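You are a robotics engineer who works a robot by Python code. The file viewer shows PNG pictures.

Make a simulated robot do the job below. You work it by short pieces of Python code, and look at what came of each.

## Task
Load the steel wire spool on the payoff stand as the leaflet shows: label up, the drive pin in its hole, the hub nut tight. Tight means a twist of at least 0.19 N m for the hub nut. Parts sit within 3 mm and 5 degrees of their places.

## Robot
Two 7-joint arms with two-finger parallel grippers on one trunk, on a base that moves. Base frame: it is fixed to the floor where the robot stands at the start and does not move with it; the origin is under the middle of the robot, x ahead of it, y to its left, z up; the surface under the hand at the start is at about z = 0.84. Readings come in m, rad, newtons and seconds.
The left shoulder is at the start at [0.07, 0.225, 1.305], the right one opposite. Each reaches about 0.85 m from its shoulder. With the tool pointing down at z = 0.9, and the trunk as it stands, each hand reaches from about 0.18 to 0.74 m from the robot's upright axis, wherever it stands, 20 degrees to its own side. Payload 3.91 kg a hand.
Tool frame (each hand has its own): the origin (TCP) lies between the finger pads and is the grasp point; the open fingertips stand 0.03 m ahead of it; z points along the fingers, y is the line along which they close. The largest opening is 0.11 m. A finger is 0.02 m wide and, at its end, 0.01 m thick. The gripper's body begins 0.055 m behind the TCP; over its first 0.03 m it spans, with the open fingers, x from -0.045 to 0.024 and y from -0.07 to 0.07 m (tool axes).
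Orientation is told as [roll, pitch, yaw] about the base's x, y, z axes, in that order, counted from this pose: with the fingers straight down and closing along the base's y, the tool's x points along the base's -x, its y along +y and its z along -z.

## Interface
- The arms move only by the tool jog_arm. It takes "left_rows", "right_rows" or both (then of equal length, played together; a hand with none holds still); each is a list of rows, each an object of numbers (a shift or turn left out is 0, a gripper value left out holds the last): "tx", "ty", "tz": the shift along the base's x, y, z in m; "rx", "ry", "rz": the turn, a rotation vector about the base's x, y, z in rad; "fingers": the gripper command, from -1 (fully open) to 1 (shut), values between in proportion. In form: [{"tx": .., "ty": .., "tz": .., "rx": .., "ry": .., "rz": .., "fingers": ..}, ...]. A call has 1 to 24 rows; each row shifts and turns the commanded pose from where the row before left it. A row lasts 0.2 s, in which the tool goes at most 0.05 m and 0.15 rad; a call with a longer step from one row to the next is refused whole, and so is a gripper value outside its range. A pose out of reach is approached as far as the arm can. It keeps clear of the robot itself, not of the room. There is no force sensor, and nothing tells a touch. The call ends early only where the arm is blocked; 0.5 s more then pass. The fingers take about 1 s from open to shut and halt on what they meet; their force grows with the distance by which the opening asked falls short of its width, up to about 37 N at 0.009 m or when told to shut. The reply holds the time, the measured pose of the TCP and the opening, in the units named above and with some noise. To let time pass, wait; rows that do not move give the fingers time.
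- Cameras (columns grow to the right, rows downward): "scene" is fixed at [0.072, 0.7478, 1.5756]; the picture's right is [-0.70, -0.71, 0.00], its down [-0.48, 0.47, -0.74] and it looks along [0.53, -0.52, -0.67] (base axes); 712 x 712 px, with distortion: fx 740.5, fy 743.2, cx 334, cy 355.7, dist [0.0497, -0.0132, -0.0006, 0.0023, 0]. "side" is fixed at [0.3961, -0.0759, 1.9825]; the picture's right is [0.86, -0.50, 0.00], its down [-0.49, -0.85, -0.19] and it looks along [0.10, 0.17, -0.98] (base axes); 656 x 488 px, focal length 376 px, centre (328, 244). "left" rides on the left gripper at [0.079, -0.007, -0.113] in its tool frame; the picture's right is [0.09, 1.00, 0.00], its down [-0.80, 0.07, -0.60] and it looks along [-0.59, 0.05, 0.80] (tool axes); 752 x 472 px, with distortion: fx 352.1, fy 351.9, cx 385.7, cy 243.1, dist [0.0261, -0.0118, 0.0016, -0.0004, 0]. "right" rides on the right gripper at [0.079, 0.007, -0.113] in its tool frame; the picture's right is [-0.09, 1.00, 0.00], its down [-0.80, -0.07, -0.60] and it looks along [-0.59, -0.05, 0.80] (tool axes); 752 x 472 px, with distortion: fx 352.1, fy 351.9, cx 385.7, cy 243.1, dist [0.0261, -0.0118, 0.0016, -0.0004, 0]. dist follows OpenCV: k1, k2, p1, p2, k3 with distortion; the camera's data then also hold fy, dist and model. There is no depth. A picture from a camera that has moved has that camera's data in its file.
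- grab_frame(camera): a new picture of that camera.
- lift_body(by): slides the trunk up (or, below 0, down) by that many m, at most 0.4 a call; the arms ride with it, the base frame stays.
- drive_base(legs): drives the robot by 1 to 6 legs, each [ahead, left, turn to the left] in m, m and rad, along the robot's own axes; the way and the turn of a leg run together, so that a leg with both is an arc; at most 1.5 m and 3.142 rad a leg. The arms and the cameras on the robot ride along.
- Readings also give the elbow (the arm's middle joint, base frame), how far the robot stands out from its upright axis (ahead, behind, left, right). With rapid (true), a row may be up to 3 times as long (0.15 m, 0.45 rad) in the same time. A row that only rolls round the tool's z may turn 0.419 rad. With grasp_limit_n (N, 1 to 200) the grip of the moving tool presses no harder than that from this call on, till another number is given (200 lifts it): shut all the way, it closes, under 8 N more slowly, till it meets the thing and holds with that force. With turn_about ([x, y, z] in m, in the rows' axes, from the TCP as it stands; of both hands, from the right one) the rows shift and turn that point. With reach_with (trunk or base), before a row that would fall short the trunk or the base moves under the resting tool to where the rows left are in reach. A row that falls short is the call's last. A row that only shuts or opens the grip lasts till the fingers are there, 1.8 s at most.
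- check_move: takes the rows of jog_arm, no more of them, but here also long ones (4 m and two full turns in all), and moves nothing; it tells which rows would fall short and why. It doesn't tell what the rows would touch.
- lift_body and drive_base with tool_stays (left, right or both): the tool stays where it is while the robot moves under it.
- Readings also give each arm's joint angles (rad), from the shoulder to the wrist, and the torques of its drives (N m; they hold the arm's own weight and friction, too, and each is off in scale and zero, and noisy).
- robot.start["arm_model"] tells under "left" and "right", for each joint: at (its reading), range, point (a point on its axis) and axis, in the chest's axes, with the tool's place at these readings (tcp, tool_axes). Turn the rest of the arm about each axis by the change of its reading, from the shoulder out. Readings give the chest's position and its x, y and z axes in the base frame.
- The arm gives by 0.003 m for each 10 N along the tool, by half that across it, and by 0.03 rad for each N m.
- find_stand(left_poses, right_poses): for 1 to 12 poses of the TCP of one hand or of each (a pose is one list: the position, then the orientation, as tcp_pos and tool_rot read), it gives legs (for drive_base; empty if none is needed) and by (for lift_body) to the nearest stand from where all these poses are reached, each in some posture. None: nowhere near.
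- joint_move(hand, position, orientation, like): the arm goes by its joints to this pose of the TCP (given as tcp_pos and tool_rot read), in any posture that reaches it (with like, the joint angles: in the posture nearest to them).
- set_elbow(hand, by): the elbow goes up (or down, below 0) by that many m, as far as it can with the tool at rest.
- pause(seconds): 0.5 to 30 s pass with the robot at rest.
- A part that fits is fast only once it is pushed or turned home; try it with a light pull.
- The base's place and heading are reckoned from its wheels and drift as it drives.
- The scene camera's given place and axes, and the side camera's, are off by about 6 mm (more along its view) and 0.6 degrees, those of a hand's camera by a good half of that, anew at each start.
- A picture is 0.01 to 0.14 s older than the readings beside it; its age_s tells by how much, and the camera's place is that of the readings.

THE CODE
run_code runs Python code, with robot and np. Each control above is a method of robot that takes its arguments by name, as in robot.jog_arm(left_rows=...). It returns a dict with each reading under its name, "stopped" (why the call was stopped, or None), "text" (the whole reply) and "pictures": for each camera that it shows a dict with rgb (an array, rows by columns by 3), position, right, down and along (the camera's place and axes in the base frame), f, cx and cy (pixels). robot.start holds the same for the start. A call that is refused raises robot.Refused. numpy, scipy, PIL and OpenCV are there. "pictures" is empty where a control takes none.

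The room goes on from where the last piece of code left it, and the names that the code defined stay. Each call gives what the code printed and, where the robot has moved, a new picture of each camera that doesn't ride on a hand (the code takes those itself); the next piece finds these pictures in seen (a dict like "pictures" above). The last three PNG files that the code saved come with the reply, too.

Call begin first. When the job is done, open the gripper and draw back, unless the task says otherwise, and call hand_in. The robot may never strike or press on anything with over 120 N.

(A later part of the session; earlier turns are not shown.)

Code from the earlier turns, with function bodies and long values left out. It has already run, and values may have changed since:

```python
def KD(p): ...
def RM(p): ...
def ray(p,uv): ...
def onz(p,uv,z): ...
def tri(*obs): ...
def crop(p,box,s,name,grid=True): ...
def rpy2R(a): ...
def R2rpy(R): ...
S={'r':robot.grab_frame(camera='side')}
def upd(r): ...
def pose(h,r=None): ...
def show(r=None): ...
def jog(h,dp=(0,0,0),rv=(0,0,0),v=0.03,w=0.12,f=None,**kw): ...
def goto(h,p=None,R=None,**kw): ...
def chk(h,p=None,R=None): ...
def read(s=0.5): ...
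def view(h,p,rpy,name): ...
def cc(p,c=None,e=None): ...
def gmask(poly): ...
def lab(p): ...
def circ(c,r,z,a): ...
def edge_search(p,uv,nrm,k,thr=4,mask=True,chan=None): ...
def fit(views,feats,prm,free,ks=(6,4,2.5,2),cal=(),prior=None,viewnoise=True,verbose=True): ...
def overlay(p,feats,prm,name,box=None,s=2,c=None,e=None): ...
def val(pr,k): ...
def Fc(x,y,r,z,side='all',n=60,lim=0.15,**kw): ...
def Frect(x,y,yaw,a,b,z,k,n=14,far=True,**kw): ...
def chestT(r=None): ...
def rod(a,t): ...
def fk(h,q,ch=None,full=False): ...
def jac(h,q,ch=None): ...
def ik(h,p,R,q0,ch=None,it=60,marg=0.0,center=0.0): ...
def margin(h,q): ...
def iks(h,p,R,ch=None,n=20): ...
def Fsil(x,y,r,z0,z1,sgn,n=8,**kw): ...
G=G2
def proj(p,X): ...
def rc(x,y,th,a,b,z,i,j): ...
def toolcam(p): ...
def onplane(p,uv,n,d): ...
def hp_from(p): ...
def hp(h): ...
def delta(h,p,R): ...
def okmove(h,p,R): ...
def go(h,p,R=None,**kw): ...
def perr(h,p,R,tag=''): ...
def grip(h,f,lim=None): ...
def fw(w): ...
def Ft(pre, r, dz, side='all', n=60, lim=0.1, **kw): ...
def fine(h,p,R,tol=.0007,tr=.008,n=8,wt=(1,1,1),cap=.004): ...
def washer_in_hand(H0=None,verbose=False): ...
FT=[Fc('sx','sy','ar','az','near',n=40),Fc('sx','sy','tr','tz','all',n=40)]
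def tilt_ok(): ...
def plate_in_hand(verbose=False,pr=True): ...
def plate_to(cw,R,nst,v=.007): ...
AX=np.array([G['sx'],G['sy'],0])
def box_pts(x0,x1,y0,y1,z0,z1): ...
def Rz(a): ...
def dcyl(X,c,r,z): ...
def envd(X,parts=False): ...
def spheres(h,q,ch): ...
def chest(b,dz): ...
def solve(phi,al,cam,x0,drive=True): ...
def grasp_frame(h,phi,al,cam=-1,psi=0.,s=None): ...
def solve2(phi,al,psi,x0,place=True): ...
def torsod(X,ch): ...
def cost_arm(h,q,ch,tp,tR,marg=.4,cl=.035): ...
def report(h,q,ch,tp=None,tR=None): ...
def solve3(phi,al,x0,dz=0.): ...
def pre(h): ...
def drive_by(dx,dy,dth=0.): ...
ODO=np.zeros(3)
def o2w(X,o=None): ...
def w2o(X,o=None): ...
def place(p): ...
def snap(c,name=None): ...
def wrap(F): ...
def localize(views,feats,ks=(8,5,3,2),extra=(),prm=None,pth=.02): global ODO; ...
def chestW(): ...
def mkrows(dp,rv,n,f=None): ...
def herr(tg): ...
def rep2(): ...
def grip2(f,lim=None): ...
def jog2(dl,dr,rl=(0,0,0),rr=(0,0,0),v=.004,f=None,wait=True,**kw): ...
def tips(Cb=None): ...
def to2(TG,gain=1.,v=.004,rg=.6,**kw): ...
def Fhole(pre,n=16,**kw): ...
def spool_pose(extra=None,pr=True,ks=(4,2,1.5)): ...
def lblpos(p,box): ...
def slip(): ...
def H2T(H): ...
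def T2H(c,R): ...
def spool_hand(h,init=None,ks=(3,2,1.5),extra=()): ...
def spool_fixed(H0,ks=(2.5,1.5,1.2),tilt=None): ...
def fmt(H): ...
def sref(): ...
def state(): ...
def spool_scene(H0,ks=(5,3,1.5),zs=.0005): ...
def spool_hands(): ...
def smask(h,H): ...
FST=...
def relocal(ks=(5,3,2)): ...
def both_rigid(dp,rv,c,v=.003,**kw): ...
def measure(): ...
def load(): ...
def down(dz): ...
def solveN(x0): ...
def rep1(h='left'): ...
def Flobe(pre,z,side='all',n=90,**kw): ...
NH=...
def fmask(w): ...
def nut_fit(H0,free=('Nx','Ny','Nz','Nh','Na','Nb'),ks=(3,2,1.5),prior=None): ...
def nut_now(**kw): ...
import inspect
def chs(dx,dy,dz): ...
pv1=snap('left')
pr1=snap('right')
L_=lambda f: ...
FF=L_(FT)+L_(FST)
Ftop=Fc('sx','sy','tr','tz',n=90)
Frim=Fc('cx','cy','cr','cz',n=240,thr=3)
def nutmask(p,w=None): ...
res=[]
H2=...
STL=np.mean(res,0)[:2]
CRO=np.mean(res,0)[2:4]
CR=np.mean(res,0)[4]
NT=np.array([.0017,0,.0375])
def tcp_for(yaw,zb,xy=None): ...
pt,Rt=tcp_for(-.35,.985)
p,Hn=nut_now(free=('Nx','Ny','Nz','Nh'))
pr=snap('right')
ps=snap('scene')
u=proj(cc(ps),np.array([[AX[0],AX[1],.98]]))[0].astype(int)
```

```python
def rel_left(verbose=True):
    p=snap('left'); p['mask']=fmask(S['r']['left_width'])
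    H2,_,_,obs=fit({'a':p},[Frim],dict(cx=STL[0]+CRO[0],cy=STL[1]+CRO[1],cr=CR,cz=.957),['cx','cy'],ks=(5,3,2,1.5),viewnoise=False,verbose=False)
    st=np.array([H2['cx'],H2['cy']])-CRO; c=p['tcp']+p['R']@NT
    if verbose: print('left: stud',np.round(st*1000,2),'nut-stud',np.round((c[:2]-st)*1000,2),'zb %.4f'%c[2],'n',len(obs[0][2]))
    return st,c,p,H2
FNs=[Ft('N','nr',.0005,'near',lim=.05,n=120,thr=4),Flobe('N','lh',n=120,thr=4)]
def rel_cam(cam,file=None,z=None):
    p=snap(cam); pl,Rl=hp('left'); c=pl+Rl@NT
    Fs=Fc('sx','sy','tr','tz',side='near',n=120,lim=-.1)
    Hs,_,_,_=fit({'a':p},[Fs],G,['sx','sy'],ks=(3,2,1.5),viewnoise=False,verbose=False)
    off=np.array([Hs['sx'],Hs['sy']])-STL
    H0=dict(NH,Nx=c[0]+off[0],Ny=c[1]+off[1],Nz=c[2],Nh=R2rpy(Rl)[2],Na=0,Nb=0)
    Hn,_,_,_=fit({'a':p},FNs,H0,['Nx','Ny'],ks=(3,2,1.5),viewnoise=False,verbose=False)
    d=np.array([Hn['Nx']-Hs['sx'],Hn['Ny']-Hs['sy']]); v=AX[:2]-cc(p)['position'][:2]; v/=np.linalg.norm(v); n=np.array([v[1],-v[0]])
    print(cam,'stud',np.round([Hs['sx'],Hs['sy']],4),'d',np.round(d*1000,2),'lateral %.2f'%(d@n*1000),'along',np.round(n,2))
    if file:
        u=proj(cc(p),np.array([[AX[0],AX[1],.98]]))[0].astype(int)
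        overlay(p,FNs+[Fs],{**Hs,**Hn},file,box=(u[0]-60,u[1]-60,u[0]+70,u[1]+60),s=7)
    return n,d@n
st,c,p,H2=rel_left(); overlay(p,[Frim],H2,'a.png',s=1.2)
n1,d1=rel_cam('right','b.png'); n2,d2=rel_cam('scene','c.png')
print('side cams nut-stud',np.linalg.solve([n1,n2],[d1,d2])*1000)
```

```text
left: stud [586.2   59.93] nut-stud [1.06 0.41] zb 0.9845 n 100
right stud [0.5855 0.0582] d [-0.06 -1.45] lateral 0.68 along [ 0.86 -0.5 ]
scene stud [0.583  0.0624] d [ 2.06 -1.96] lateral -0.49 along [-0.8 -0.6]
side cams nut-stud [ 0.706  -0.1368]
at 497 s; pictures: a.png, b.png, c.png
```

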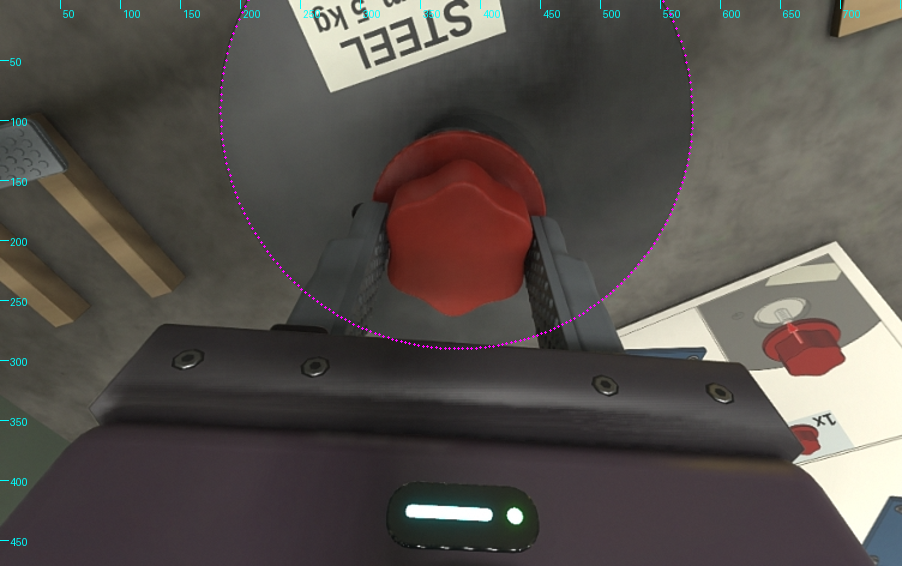

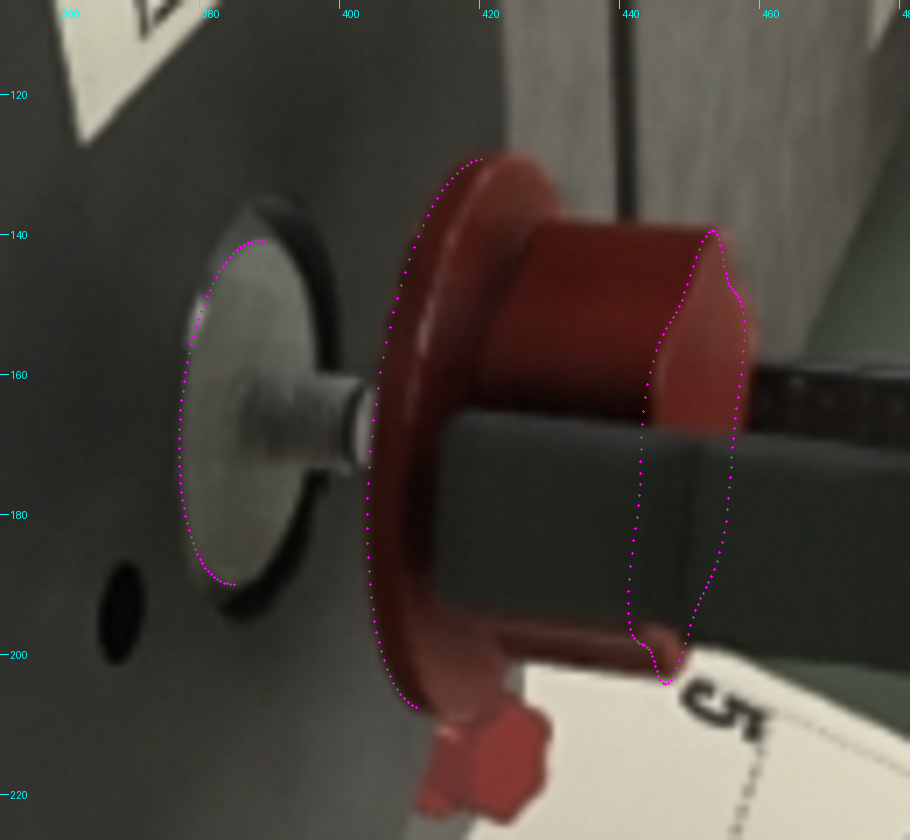

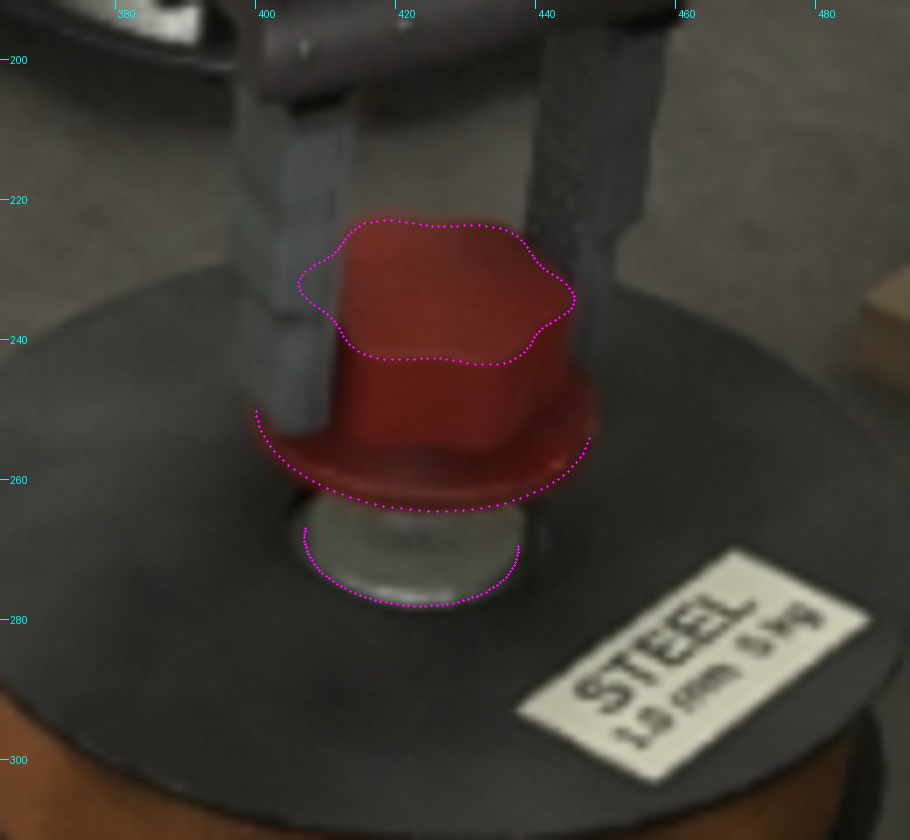

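```python
def tau(n=3):
    T_=[]
    for i in range(n): read(); T_.append(S['r']['left_joint torques'])
    return np.mean(T_,0)
def wrench(dt):
    q=np.array(S['r']['left_joint angles']); J,pp,RR,_=jac('left',q,chestW())
    return -np.linalg.lstsq(J[:3,:5].T,dt[:5],rcond=None)[0]
def stat(tag='',t0=None,n=2):
    t=tau(n); pl,Rl=hp('left'); c=pl+Rl@NT
    print(tag,'nut-stud',np.round((c[:2]-STL)*1000,1),'zb %.4f'%c[2],'rpy',np.round(R2rpy(Rl),3),'q7 %.2f'%S['r']['left_joint angles'][6],'w',S['r']['left_width'],'tau',np.round(t,2),'' if t0 is None else np.round(wrench(t-t0),1))
    return t,c
STL=np.array([.5863,.0599])
jog('left',[-.0008,-.0002,-.003],v=.003); t0,c=stat('a')
jog('left',[0,0,-.003],v=.003); t1,c=stat('b',t0)
jog('left',[0,0,-.003],v=.003); t0,c=stat('c',t0)
rel_left(); n1,d1=rel_cam('right','b.png'); n2,d2=rel_cam('scene')
print('side cams nut-stud',np.linalg.solve([n1,n2],[d1,d2])*1000)
```

```text
a nut-stud [-0.1  0.5] zb 0.9823 rpy [ 0.001 -0.001 -0.35 ] q7 2.62 w 0.0514 tau [17.4  -0.32  8.18 -0.17  0.04  0.04 -0.09] 
b nut-stud [-1.3  0.6] zb 0.9793 rpy [-0.    -0.    -0.351] q7 2.62 w 0.0514 tau [17.66 -0.44  7.98 -0.08  0.04  0.06 -0.1 ] [ 0.2 -0.2 -0.4]
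c nut-stud [-1.9  0.2] zb 0.9761 rpy [ 0.    -0.001 -0.352] q7 2.61 w 0.0514 tau [17.56 -0.66  8.13 -0.09  0.    0.06 -0.11] [ 0.3  0.1 -0.4]
left: stud [584.46  60.93] nut-stud [-0.08 -0.81] zb 0.9761 n 62
right stud [0.5858 0.0585] d [-4.17 -5.51] lateral -0.83 along [ 0.86 -0.5 ]
scene stud [0.5832 0.0619] d [-1.42 -0.35] lateral 1.34 along [-0.8 -0.6]
side cams nut-stud [-1.2723 -0.5403]
at 502 s; pictures: scene, side, b.png
```

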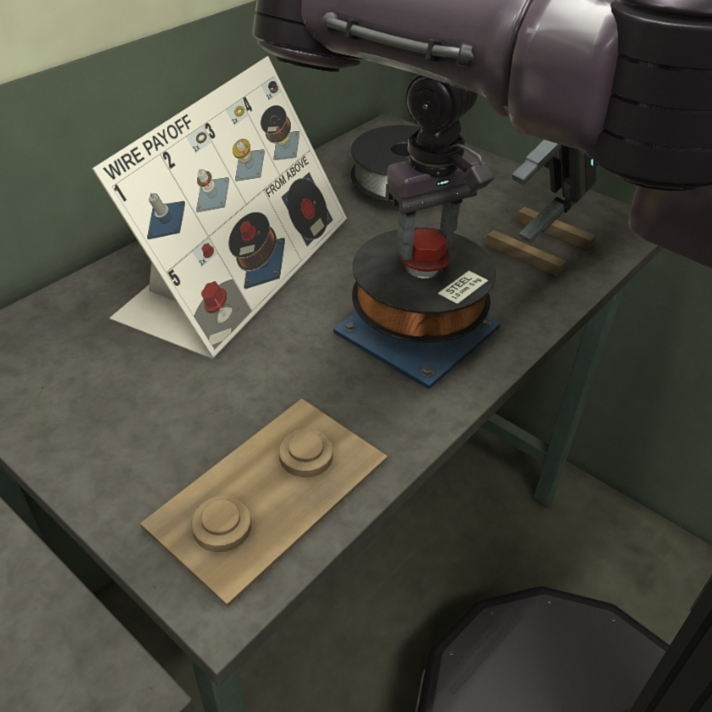

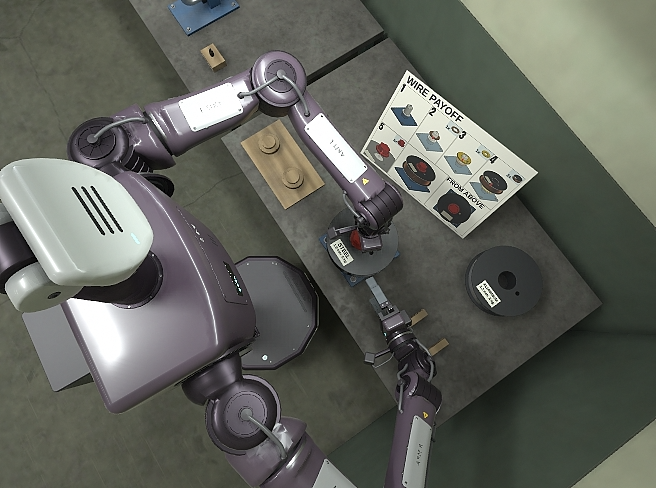

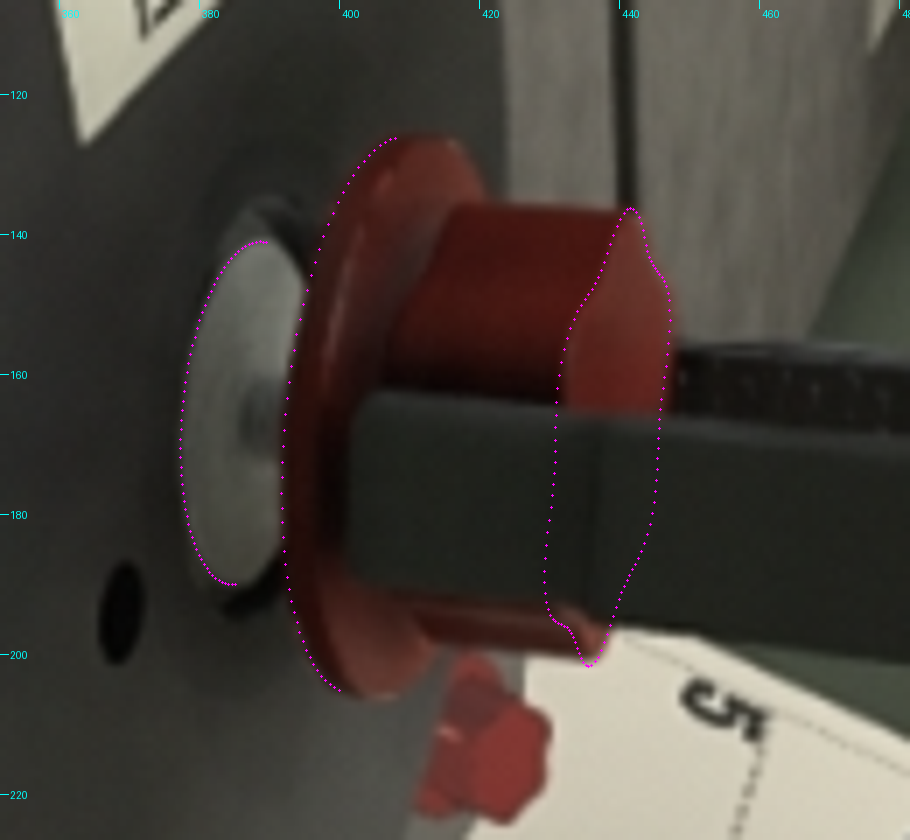

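```python
NH['lh']=0.0298
def rel_left3(verbose=True):
    p=snap('left'); p['mask']=fmask(S['r']['left_width'])
    H2,_,_,obs=fit({'a':p},[Frim],dict(cx=STL[0]+CRO[0],cy=STL[1]+CRO[1],cr=CR,cz=.957),['cx','cy','cz'],ks=(7,4,2,1.5),viewnoise=False,verbose=False)
    st=np.array([H2['cx']-CRO[0],H2['cy']-CRO[1],H2['cz']]); c=p['tcp']+p['R']@NT
    if verbose: print('left: stud',np.round(st*1000,2),'nut-stud',np.round((c-st)*1000,2),'n',len(obs[0][2]))
    return c-st,p,H2
# per-camera shift so that the spindle top lands on the model
CSH={}
def cam_shift(cam):
    p=snap(cam); Fs=Fc('sx','sy','tr','tz',side='near',n=120,lim=-.1)
    Hs,_,_,_=fit({'a':p},[Fs],G,['sx','sy'],ks=(3,2,1.5),viewnoise=False,verbose=False); return np.array([Hs['sx']-G['sx'],Hs['sy']-G['sy'],0])
for cam in('right','scene'): CSH[cam]=cam_shift(cam); print(cam,CSH[cam])
def rel_side(H0=None,files=None,verbose=True,free=('Nx','Ny','Nz')):
    pl,Rl=hp('left'); c=pl+Rl@NT; vs={}
    for cam in('right','scene'):
        p=snap(cam); p['position']=np.array(p['position'])-CSH[cam]; vs[cam]=p
    H0=H0 or dict(NH,Nx=c[0]-STL[0]+G['sx'],Ny=c[1]-STL[1]+G['sy'],Nz=c[2]-.001,Nh=R2rpy(Rl)[2],Na=0,Nb=0)
    Hn,_,_,_=fit(vs,FNs,H0,list(free),ks=(4,3,2,1.5),viewnoise=False,verbose=False)
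    d=np.array([Hn['Nx']-G['sx'],Hn['Ny']-G['sy'],Hn['Nz']-.957])
    if verbose: print('side: nut-stud',np.round(d*1000,2),'tilt',np.round([Hn['Na'],Hn['Nb']],3))
    if files:
        for cam,f in zip(('right','scene'),files):
            p=vs[cam]; u=proj(cc(p),np.array([[AX[0],AX[1],.975]]))[0].astype(int)
            overlay(p,FNs,Hn,f,box=(u[0]-55,u[1]-55,u[0]+65,u[1]+55),s=7)
    return d,Hn
_,p,H2=rel_left3(); overlay(p,[Frim],H2,'a.png',s=1.2)
rel_side(files=('b.png','c.png')); rel_side(free=('Nx','Ny','Nz','Na','Nb'))
p,Hn=nut_now(free=('Nx','Ny','Nz','Nh'))
```

```text
right [0.001  0.0004 0.    ]
scene [-0.0015  0.0039  0.    ]
left: stud [585.34  60.46 958.64] nut-stud [-0.96 -0.34 17.46] n 102
side: nut-stud [-1.26 -1.71 17.16] tilt [0 0]
side: nut-stud [-0.27 -1.63 17.43] tilt [ 0.004 -0.032]
nut bottom [0.5843 0.0601 0.9749] tilt -0.000 -0.001 in tool [ 1.73 -0.02 38.67] rel yaw -0.000 w 0.0514
at 502 s; pictures: a.png, b.png, c.png
```

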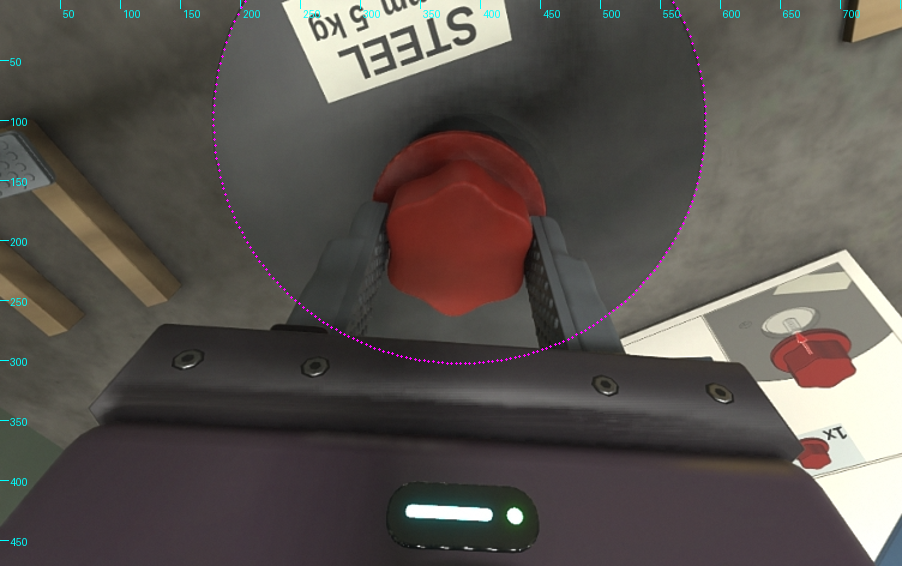

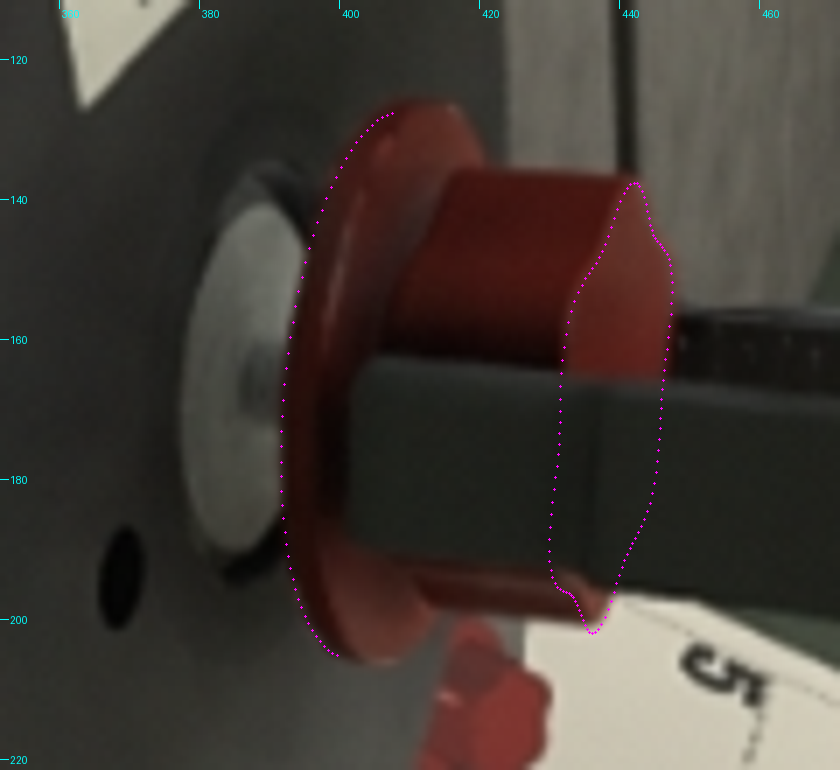

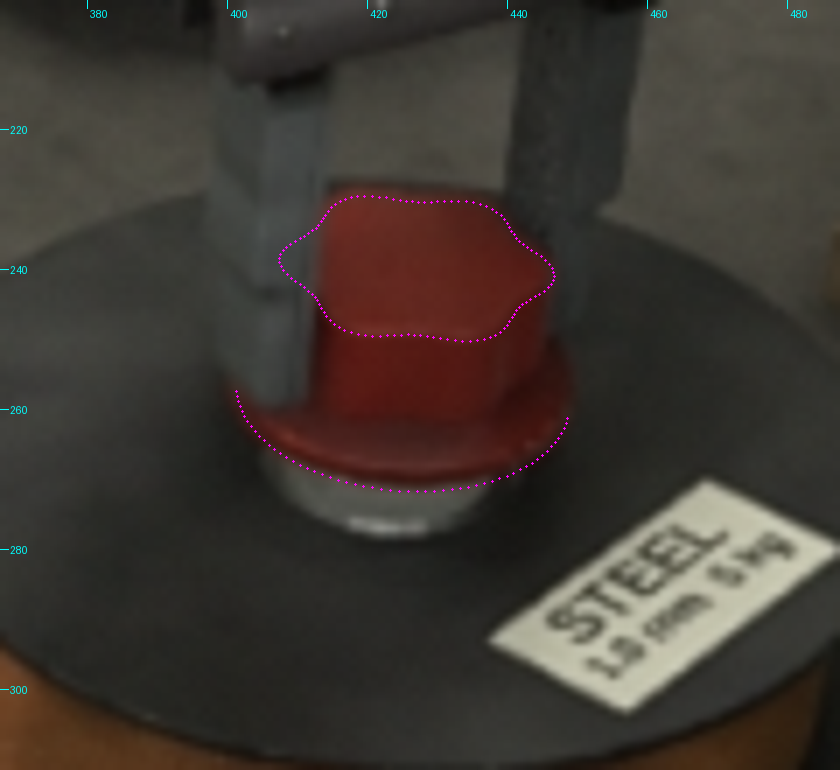

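```python
jog('left',[.0008,.0004,0],v=.003); t0,c=stat('0'); rel_left3()
cz=0
for i in range(8):
    jog('left',[0,0,-.0012],v=.003); cz-=.0012
    t,c=stat(str(i+1),t0); rel_left3()
    F=wrench(t-t0)
    if F[2]>4: print('contact',cz); break
rel_side(files=('b.png','c.png'))
```

```text
0 nut-stud [-1.1 -0.3] zb 0.9766 rpy [-0.001 -0.003 -0.35 ] q7 2.61 w 0.0514 tau [17.48 -0.44  8.12  0.05  0.04  0.06 -0.09] 
left: stud [584.92  59.55 958.06] nut-stud [ 0.28  0.04 18.54] n 100
1 nut-stud [-1.  -0.5] zb 0.9744 rpy [ 0.    -0.001 -0.351] q7 2.61 w 0.0514 tau [17.52 -0.52  8.04  0.08  0.02  0.04 -0.1 ] [ 0.1 -0.  -0. ]
left: stud [585.52  58.95 957.84] nut-stud [-0.21  0.43 16.53] n 101
2 nut-stud [-1.8  1.1] zb 0.9743 rpy [ 0.001 -0.001 -0.351] q7 2.61 w 0.0514 tau [17.79 -0.57  8.12  0.14  0.    0.05 -0.1 ] [ 0.3 -0.2 -0.8]
left: stud [584.83  60.27 958.75] nut-stud [-0.37  0.71 15.53] n 101
3 nut-stud [-0.4 -0.3] zb 0.9731 rpy [-0.001  0.    -0.351] q7 2.61 w 0.0514 tau [17.65 -0.38  8.09  0.05  0.02  0.06 -0.1 ] [-0.  -0.2 -0.3]
left: stud [585.65  59.27 958.45] nut-stud [ 0.29  0.29 14.64] n 101
4 nut-stud [-0.5 -0.2] zb 0.9714 rpy [-0.    -0.002 -0.352] q7 2.61 w 0.0514 tau [17.5  -0.51  8.04  0.08  0.04  0.04 -0.1 ] [ 0.1 -0.   0. ]
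left: stud [585.87  59.07 957.81] nut-stud [-0.04  0.62 13.63] n 103
5 nut-stud [-0.8  1.1] zb 0.9714 rpy [-0.    -0.001 -0.349] q7 2.60 w 0.0514 tau [17.7  -0.2   7.97 -0.02  0.02  0.07 -0.08] [-0.3 -0.4 -0.2]
left: stud [584.96  60.83 958.75] nut-stud [ 0.53  0.18 12.69] n 102
6 nut-stud [ 0.3 -0.8] zb 0.9700 rpy [-0.001 -0.002 -0.349] q7 2.60 w 0.0514 tau [17.71 -0.7   8.02 -0.01  0.06  0.04 -0.1 ] [-0.1  0.2 -0.1]
left: stud [586.36  58.61 958.34] nut-stud [ 0.29  0.51 11.7 ] n 102
7 nut-stud [-1.1 -0.5] zb 0.9689 rpy [ 0.     0.001 -0.351] q7 2.60 w 0.0514 tau [17.53 -0.02  7.6  -0.03 -0.26 -0.   -0.08] [ 0.1 -1.2 -0. ]
left: stud [585.01  59.24 958.18] nut-stud [ 0.14  0.21 10.74] n 101
8 nut-stud [-0.6 -0.9] zb 0.9686 rpy [-0.002 -0.001 -0.351] q7 2.60 w 0.0514 tau [17.52 -0.26  7.68  0.3  -0.38  0.1  -0.07] [ 1.  -1.5 -1. ]
left: stud [585.57  59.12 959.19] nut-stud [ 0.09 -0.14  9.38] n 101
side: nut-stud [-0.49  0.39 11.49] tilt [0 0]
at 516 s; pictures: scene, side, b.png, c.png
```

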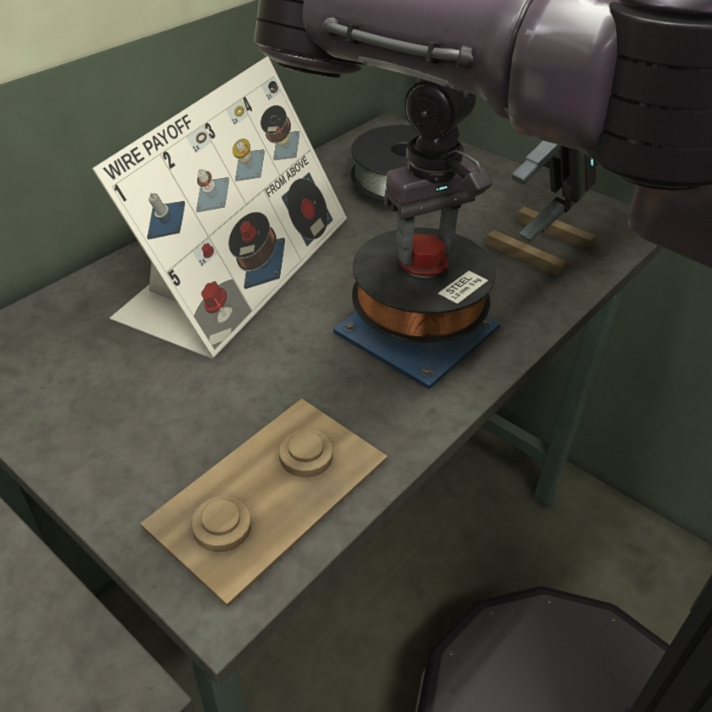

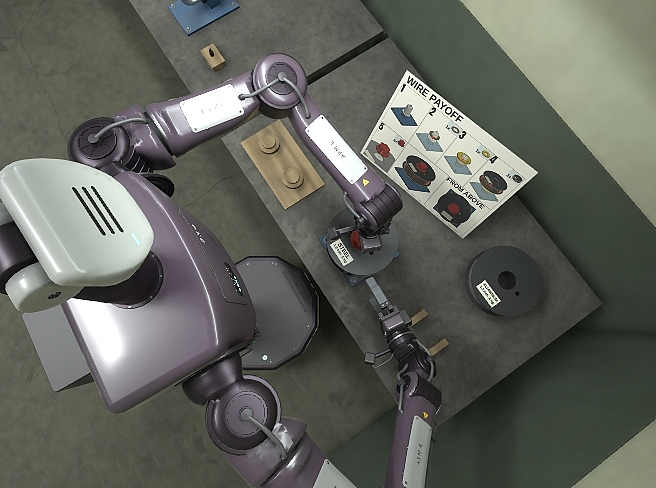

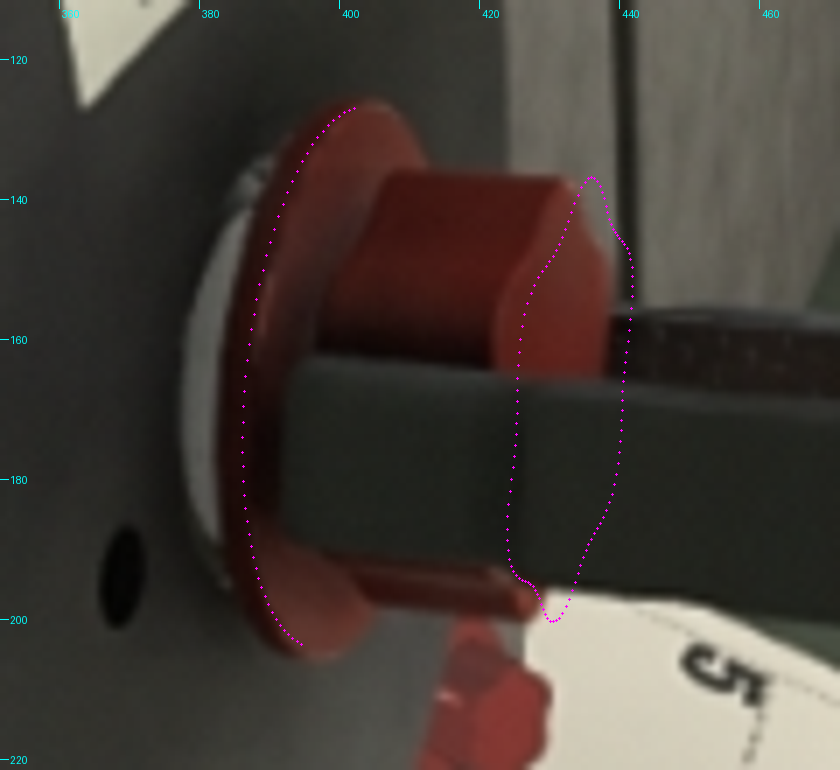

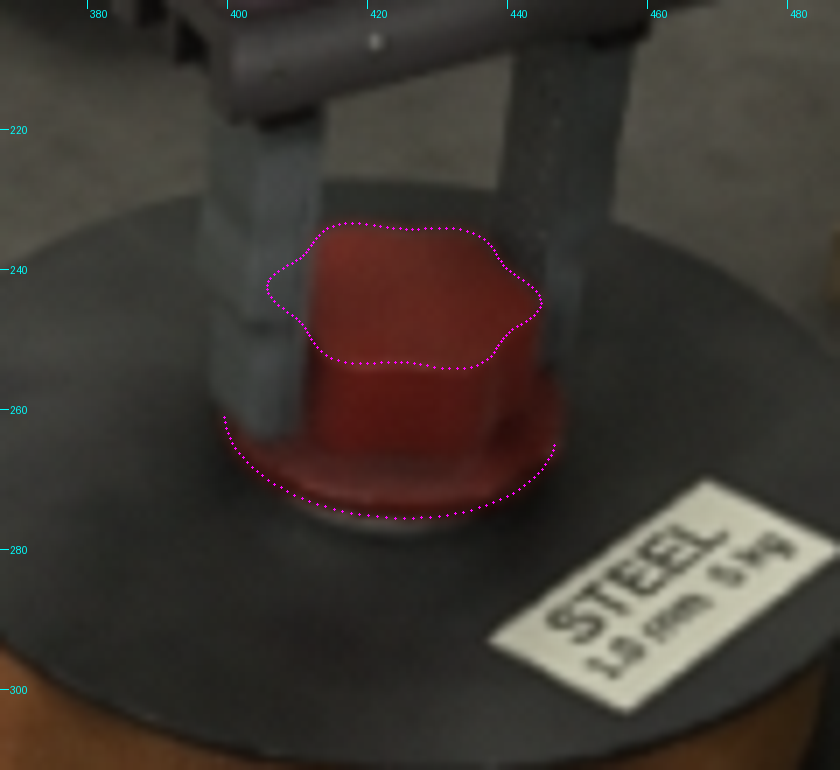

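```python
def side(files=None,**kw):
    d,p,_=rel_left3(False); pl,Rl=p['tcp'],p['R']
    H0=dict(NH,Nx=G['sx']+d[0]*.5,Ny=G['sy']+d[1]*.5,Nz=.957+d[2]-.0004,Nh=R2rpy(Rl)[2],Na=0,Nb=0)
    print('left: nut-stud',np.round(d*1000,2),end='  ')
    return rel_side(H0,files,**kw)
side()
for i in range(5):
    jog('left',[0,0,-.001],v=.003); cz-=.001
    t,c=stat(str(i+1),t0); side()
    F=wrench(t-t0)
    if F[2]>3.5: print('contact',cz); break
side(files=('b.png','c.png'))
```

```text
left: nut-stud [ 0.07 -0.13  9.37]  side: nut-stud [-0.34 -1.46  8.91] tilt [0 0]
1 nut-stud [-0.7 -0.9] zb 0.9686 rpy [-0.002 -0.001 -0.351] q7 2.60 w 0.0514 tau [16.03  0.03  6.17 -0.48 -0.33 -0.16 -0.11] [-0.8 -1.   5.2]
left: nut-stud [ 0.08 -0.13  9.36]  side: nut-stud [-0.2  -1.58  8.89] tilt [0 0]
contact -0.010599999999999998
left: nut-stud [ 0.09 -0.13  9.37]  side: nut-stud [-0.22 -1.56  8.88] tilt [0 0]
at 517 s; pictures: scene, side, b.png, c.png
```

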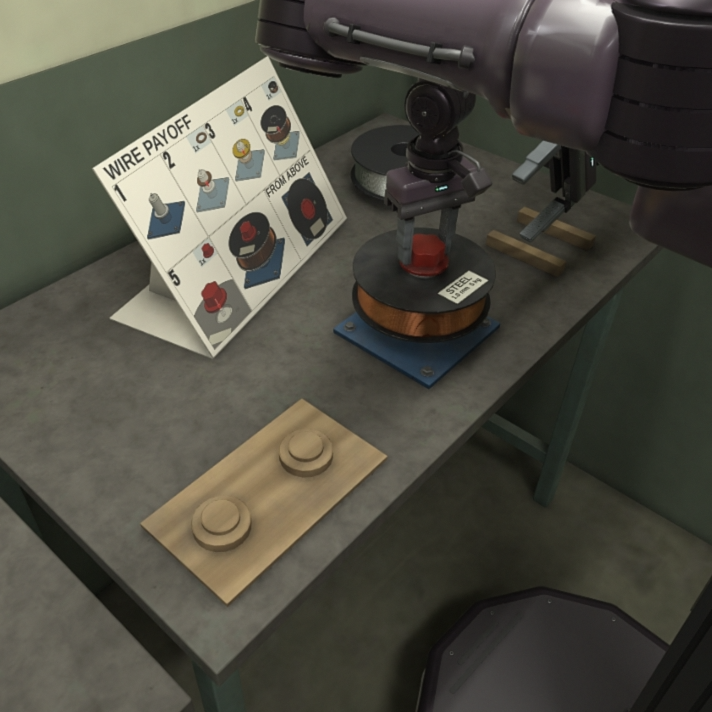

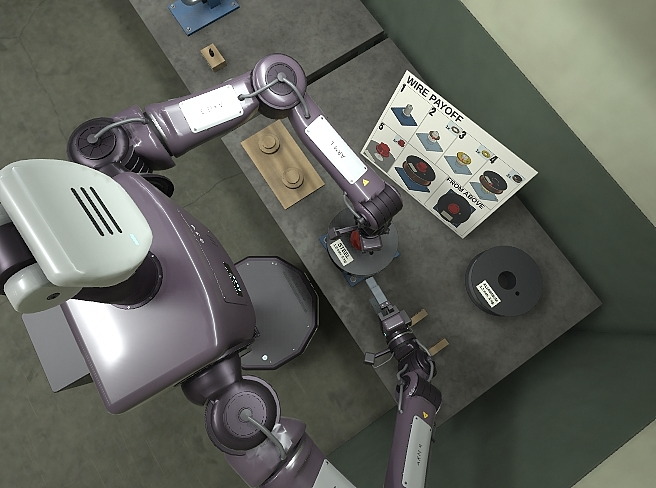

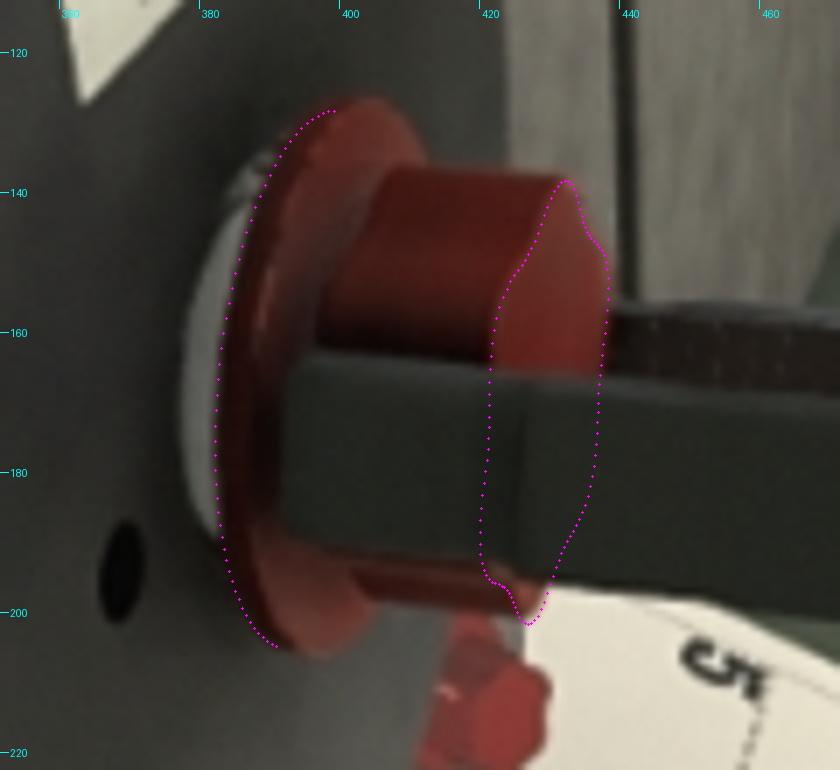

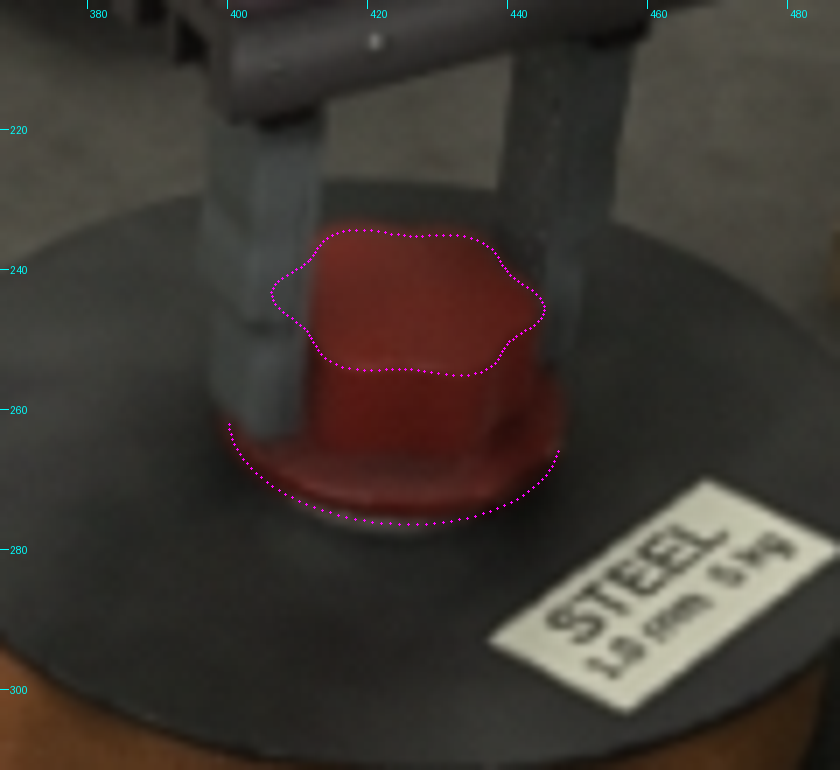

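```python
TURN=[0.0]; LOG=[]
def screw(ang,dz=0.,dxy=(0,0),w=.135):
    pl,Rl=hp('left'); ta=Rz(-ODO[2])@(Rl@NT)
    r=jog('left',[dxy[0],dxy[1],dz],[0,0,-ang],w=w,turn_about=[float(a) for a in ta]); TURN[0]+=ang
    return r
def st2(n=2):
    t=tau(n); F=wrench(t-t0); d,p,_=rel_left3(False); rp=R2rpy(p['R']); q=S['r']['left_joint angles']
    LOG.append((TURN[0],d[2],t[6],F[2]))
    print('turn %.2f'%TURN[0],'d',np.round(d*1000,2),'ztcp %.4f'%p['tcp'][2],'rpy',np.round(rp,3),'q7 %.2f'%q[6],'w',S['r']['left_width'],'t7 %.2f'%t[6],'F',np.round(F,1))
    return t,F,d
for i in range(4):
    r=screw(np.pi/6,-.00015); t,F,d=st2()
    if r['stopped'] or abs(t[6]+.1)>.3 or np.abs(F).max()>15: break
side(files=('b.png','c.png')); rep2()
```

```text
turn 0.52 d [0.32 0.02 8.81] ztcp 1.0051 rpy [-0.001 -0.002 -0.869] q7 2.14 w 0.0514 t7 -0.16 F [-0.6 -3.7  5.9]
turn 1.05 d [ 0.36 -0.04  8.58] ztcp 1.0039 rpy [-0.003 -0.    -1.388] q7 1.67 w 0.0514 t7 -0.11 F [-2.  -3.1  7.7]
turn 1.57 d [0.19 0.02 8.46] ztcp 1.0052 rpy [-0.002 -0.001 -1.918] q7 1.22 w 0.0514 t7 -0.13 F [-4.7 -3.1  7.6]
turn 2.09 d [0.11 0.11 8.23] ztcp 1.0032 rpy [-0.002 -0.001 -2.436] q7 0.73 w 0.0514 t7 -0.15 F [-7.  -2.3  9.3]
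left: nut-stud [0.09 0.09 8.24]  side: nut-stud [ 0.32 -1.5   8.4 ] tilt [0 0]
   left [ 1.74 -0.07 -2.24  1.5  -0.89  0.22  0.73] marg 0.32  clear tab,wall,sp,lf,al [0.259 0.598 0.13  0.251 0.358] torso 0.131 elb [0.51 0.28 1.44]
   right [ 1.24  1.33 -2.05  1.83 -0.17  0.76  2.24] marg 0.52  clear tab,wall,sp,lf,al [0.204 0.139 0.246 0.418 0.282] torso 0.180 elb [ 0.3  -0.42  1.36]
at 526 s; pictures: scene, side, b.png, c.png
```

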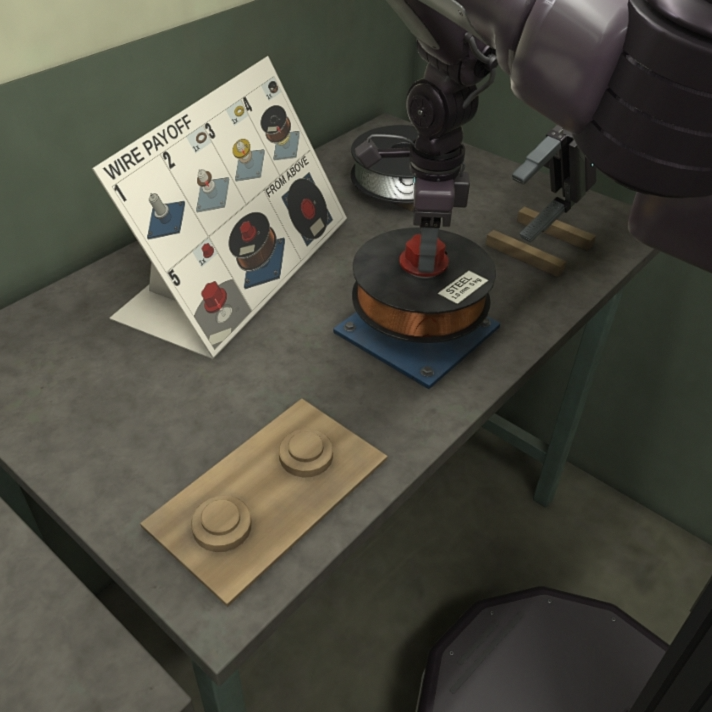

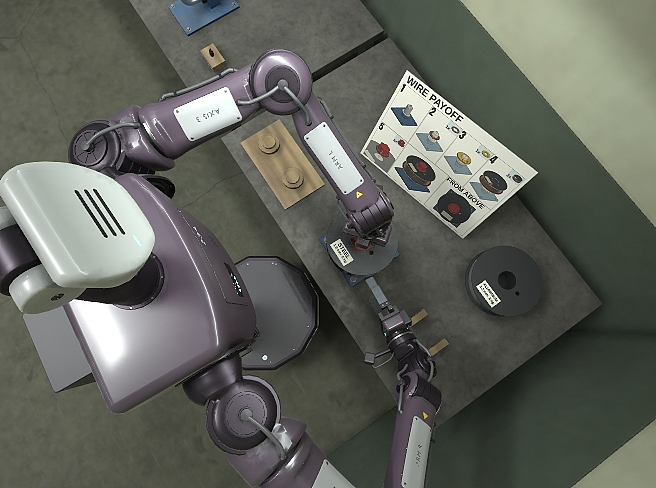

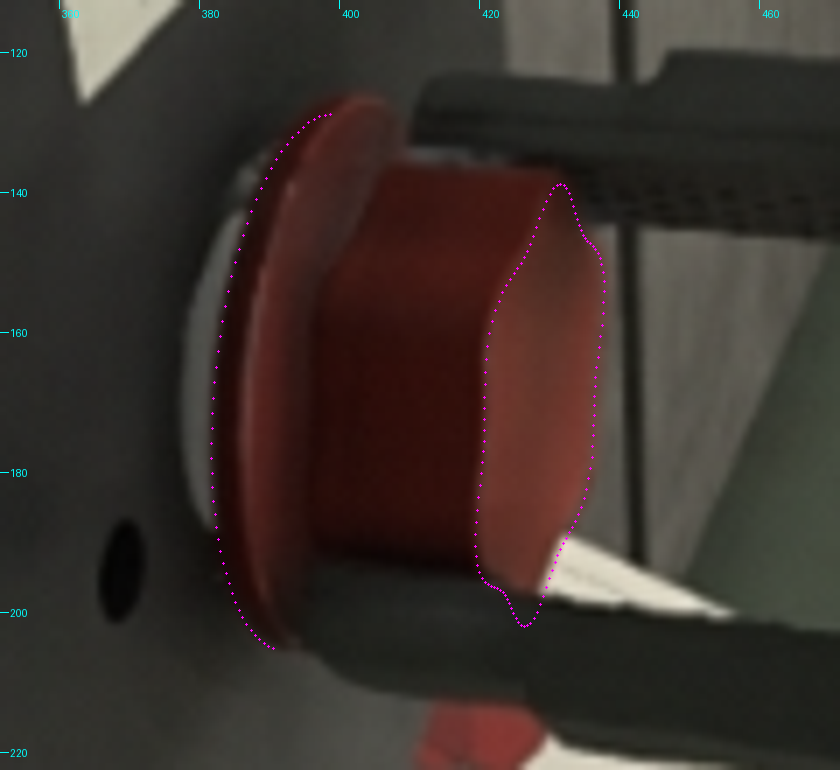

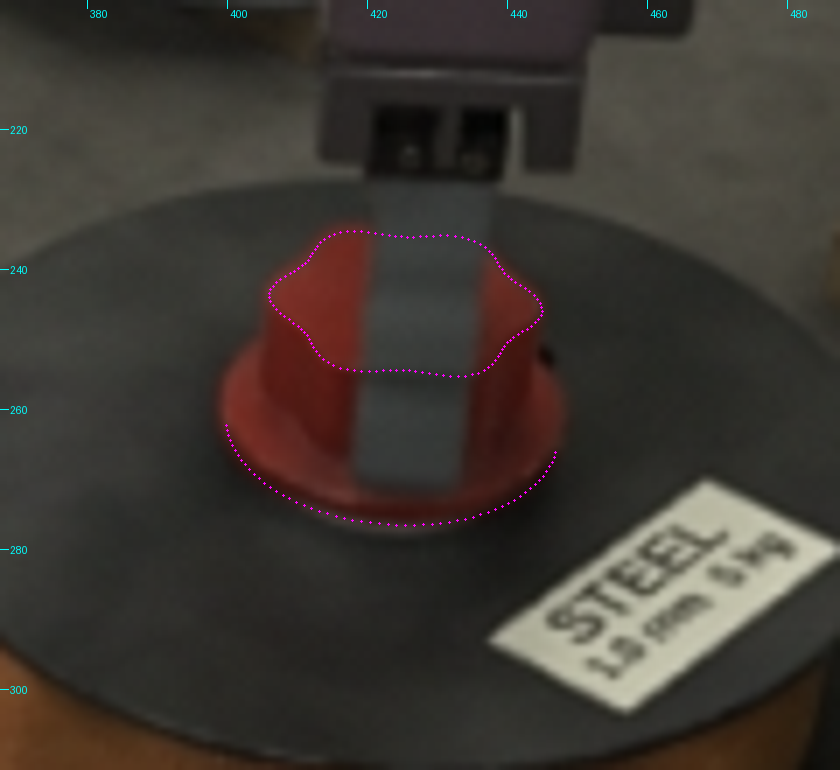

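```python
def canscrew(ang,dz=0):
    rows=mkrows([0,0,dz],[0,0,-ang],4); t=robot.check_move(left_rows=rows)['text']
    if 'every row' not in t: print(t); return False
    return True
for i in range(6):
    if not canscrew(np.pi/6): break
    r=screw(np.pi/6,-.00015); t,F,d=st2(); rep1()
    if r['stopped'] or abs(t[6]+.1)>.3 or np.abs(F).max()>25: break
side(files=('b.png','c.png')); rep2()
p,Hn=nut_now(free=('Nx','Ny','Nz','Nh'))
```

```text
turn 2.62 d [0.77 0.34 8.66] ztcp 1.0038 rpy [-0.    -0.    -2.964] q7 0.20 w 0.0514 t7 -0.14 F [-4.8 -3.8  7.8]
   left [ 1.73 -0.07 -2.23  1.5  -0.91  0.2   0.2 ] marg 0.33  clear tab,wall,sp,lf,al [0.258 0.598 0.129 0.246 0.327] torso 0.132 elb [0.51 0.28 1.44]
turn 3.14 d [1.01 0.14 8.49] ztcp 1.0038 rpy [ 0.    -0.002  2.794] q7 -0.33 w 0.0514 t7 -0.14 F [-6.4 -2.6  9.1]
   left [ 1.73 -0.07 -2.24  1.5  -0.9   0.2  -0.33] marg 0.33  clear tab,wall,sp,lf,al [0.259 0.598 0.13  0.262 0.302] torso 0.132 elb [0.51 0.28 1.44]
turn 3.67 d [0.39 0.07 7.8 ] ztcp 1.0045 rpy [-0.001 -0.002  2.267] q7 -0.85 w 0.0514 t7 -0.12 F [-6.3 -2.4  6.4]
   left [ 1.74 -0.06 -2.24  1.51 -0.9   0.2  -0.86] marg 0.33  clear tab,wall,sp,lf,al [0.256 0.569 0.127 0.289 0.292] torso 0.132 elb [0.51 0.28 1.44]
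turn 4.19 d [0.37 0.35 7.78] ztcp 1.0024 rpy [-0.    -0.001  1.743] q7 -1.39 w 0.0514 t7 -0.14 F [-6.1 -2.8  5.9]
   left [ 1.73 -0.06 -2.23  1.5  -0.91  0.19 -1.39] marg 0.34  clear tab,wall,sp,lf,al [0.257 0.554 0.128 0.312 0.307] torso 0.133 elb [0.51 0.28 1.44]
turn 4.71 d [0.48 0.34 7.63] ztcp 1.0029 rpy [-0.001  0.     1.221] q7 -1.89 w 0.0514 t7 -0.10 F [-6.3 -2.4  6.9]
   left [ 1.76 -0.08 -2.26  1.51 -0.87  0.22 -1.89] marg 0.30  clear tab,wall,sp,lf,al [0.256 0.561 0.127 0.312 0.337] torso 0.130 elb [0.51 0.28 1.44]
turn 5.24 d [0.44 0.08 7.44] ztcp 1.0034 rpy [-0.    -0.001  0.705] q7 -2.41 w 0.0514 t7 -0.06 F [-4.8 -1.2  6.1]
   left [ 1.75 -0.08 -2.26  1.5  -0.88  0.21 -2.41] marg 0.31  clear tab,wall,sp,lf,al [0.256 0.586 0.127 0.313 0.357] torso 0.130 elb [0.51 0.28 1.44]
left: nut-stud [0.44 0.09 7.44]  side: nut-stud [-0.27 -1.35  7.55] tilt [0 0]
   left [ 1.75 -0.08 -2.26  1.5  -0.88  0.21 -2.41] marg 0.31  clear tab,wall,sp,lf,al [0.256 0.586 0.127 0.313 0.357] torso 0.130 elb [0.51 0.28 1.44]
   right [ 1.27  1.32 -2.09  1.82 -0.14  0.76  2.24] marg 0.47  clear tab,wall,sp,lf,al [0.202 0.14  0.245 0.417 0.282] torso 0.182 elb [ 0.3  -0.42  1.36]
nut bottom [0.586  0.0596 0.9636] tilt 0.000 -0.001 in tool [ 0.91  0.11 39.75] rel yaw 0.000 w 0.0514
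at 539 s; pictures: scene, side, b.png, c.png
```

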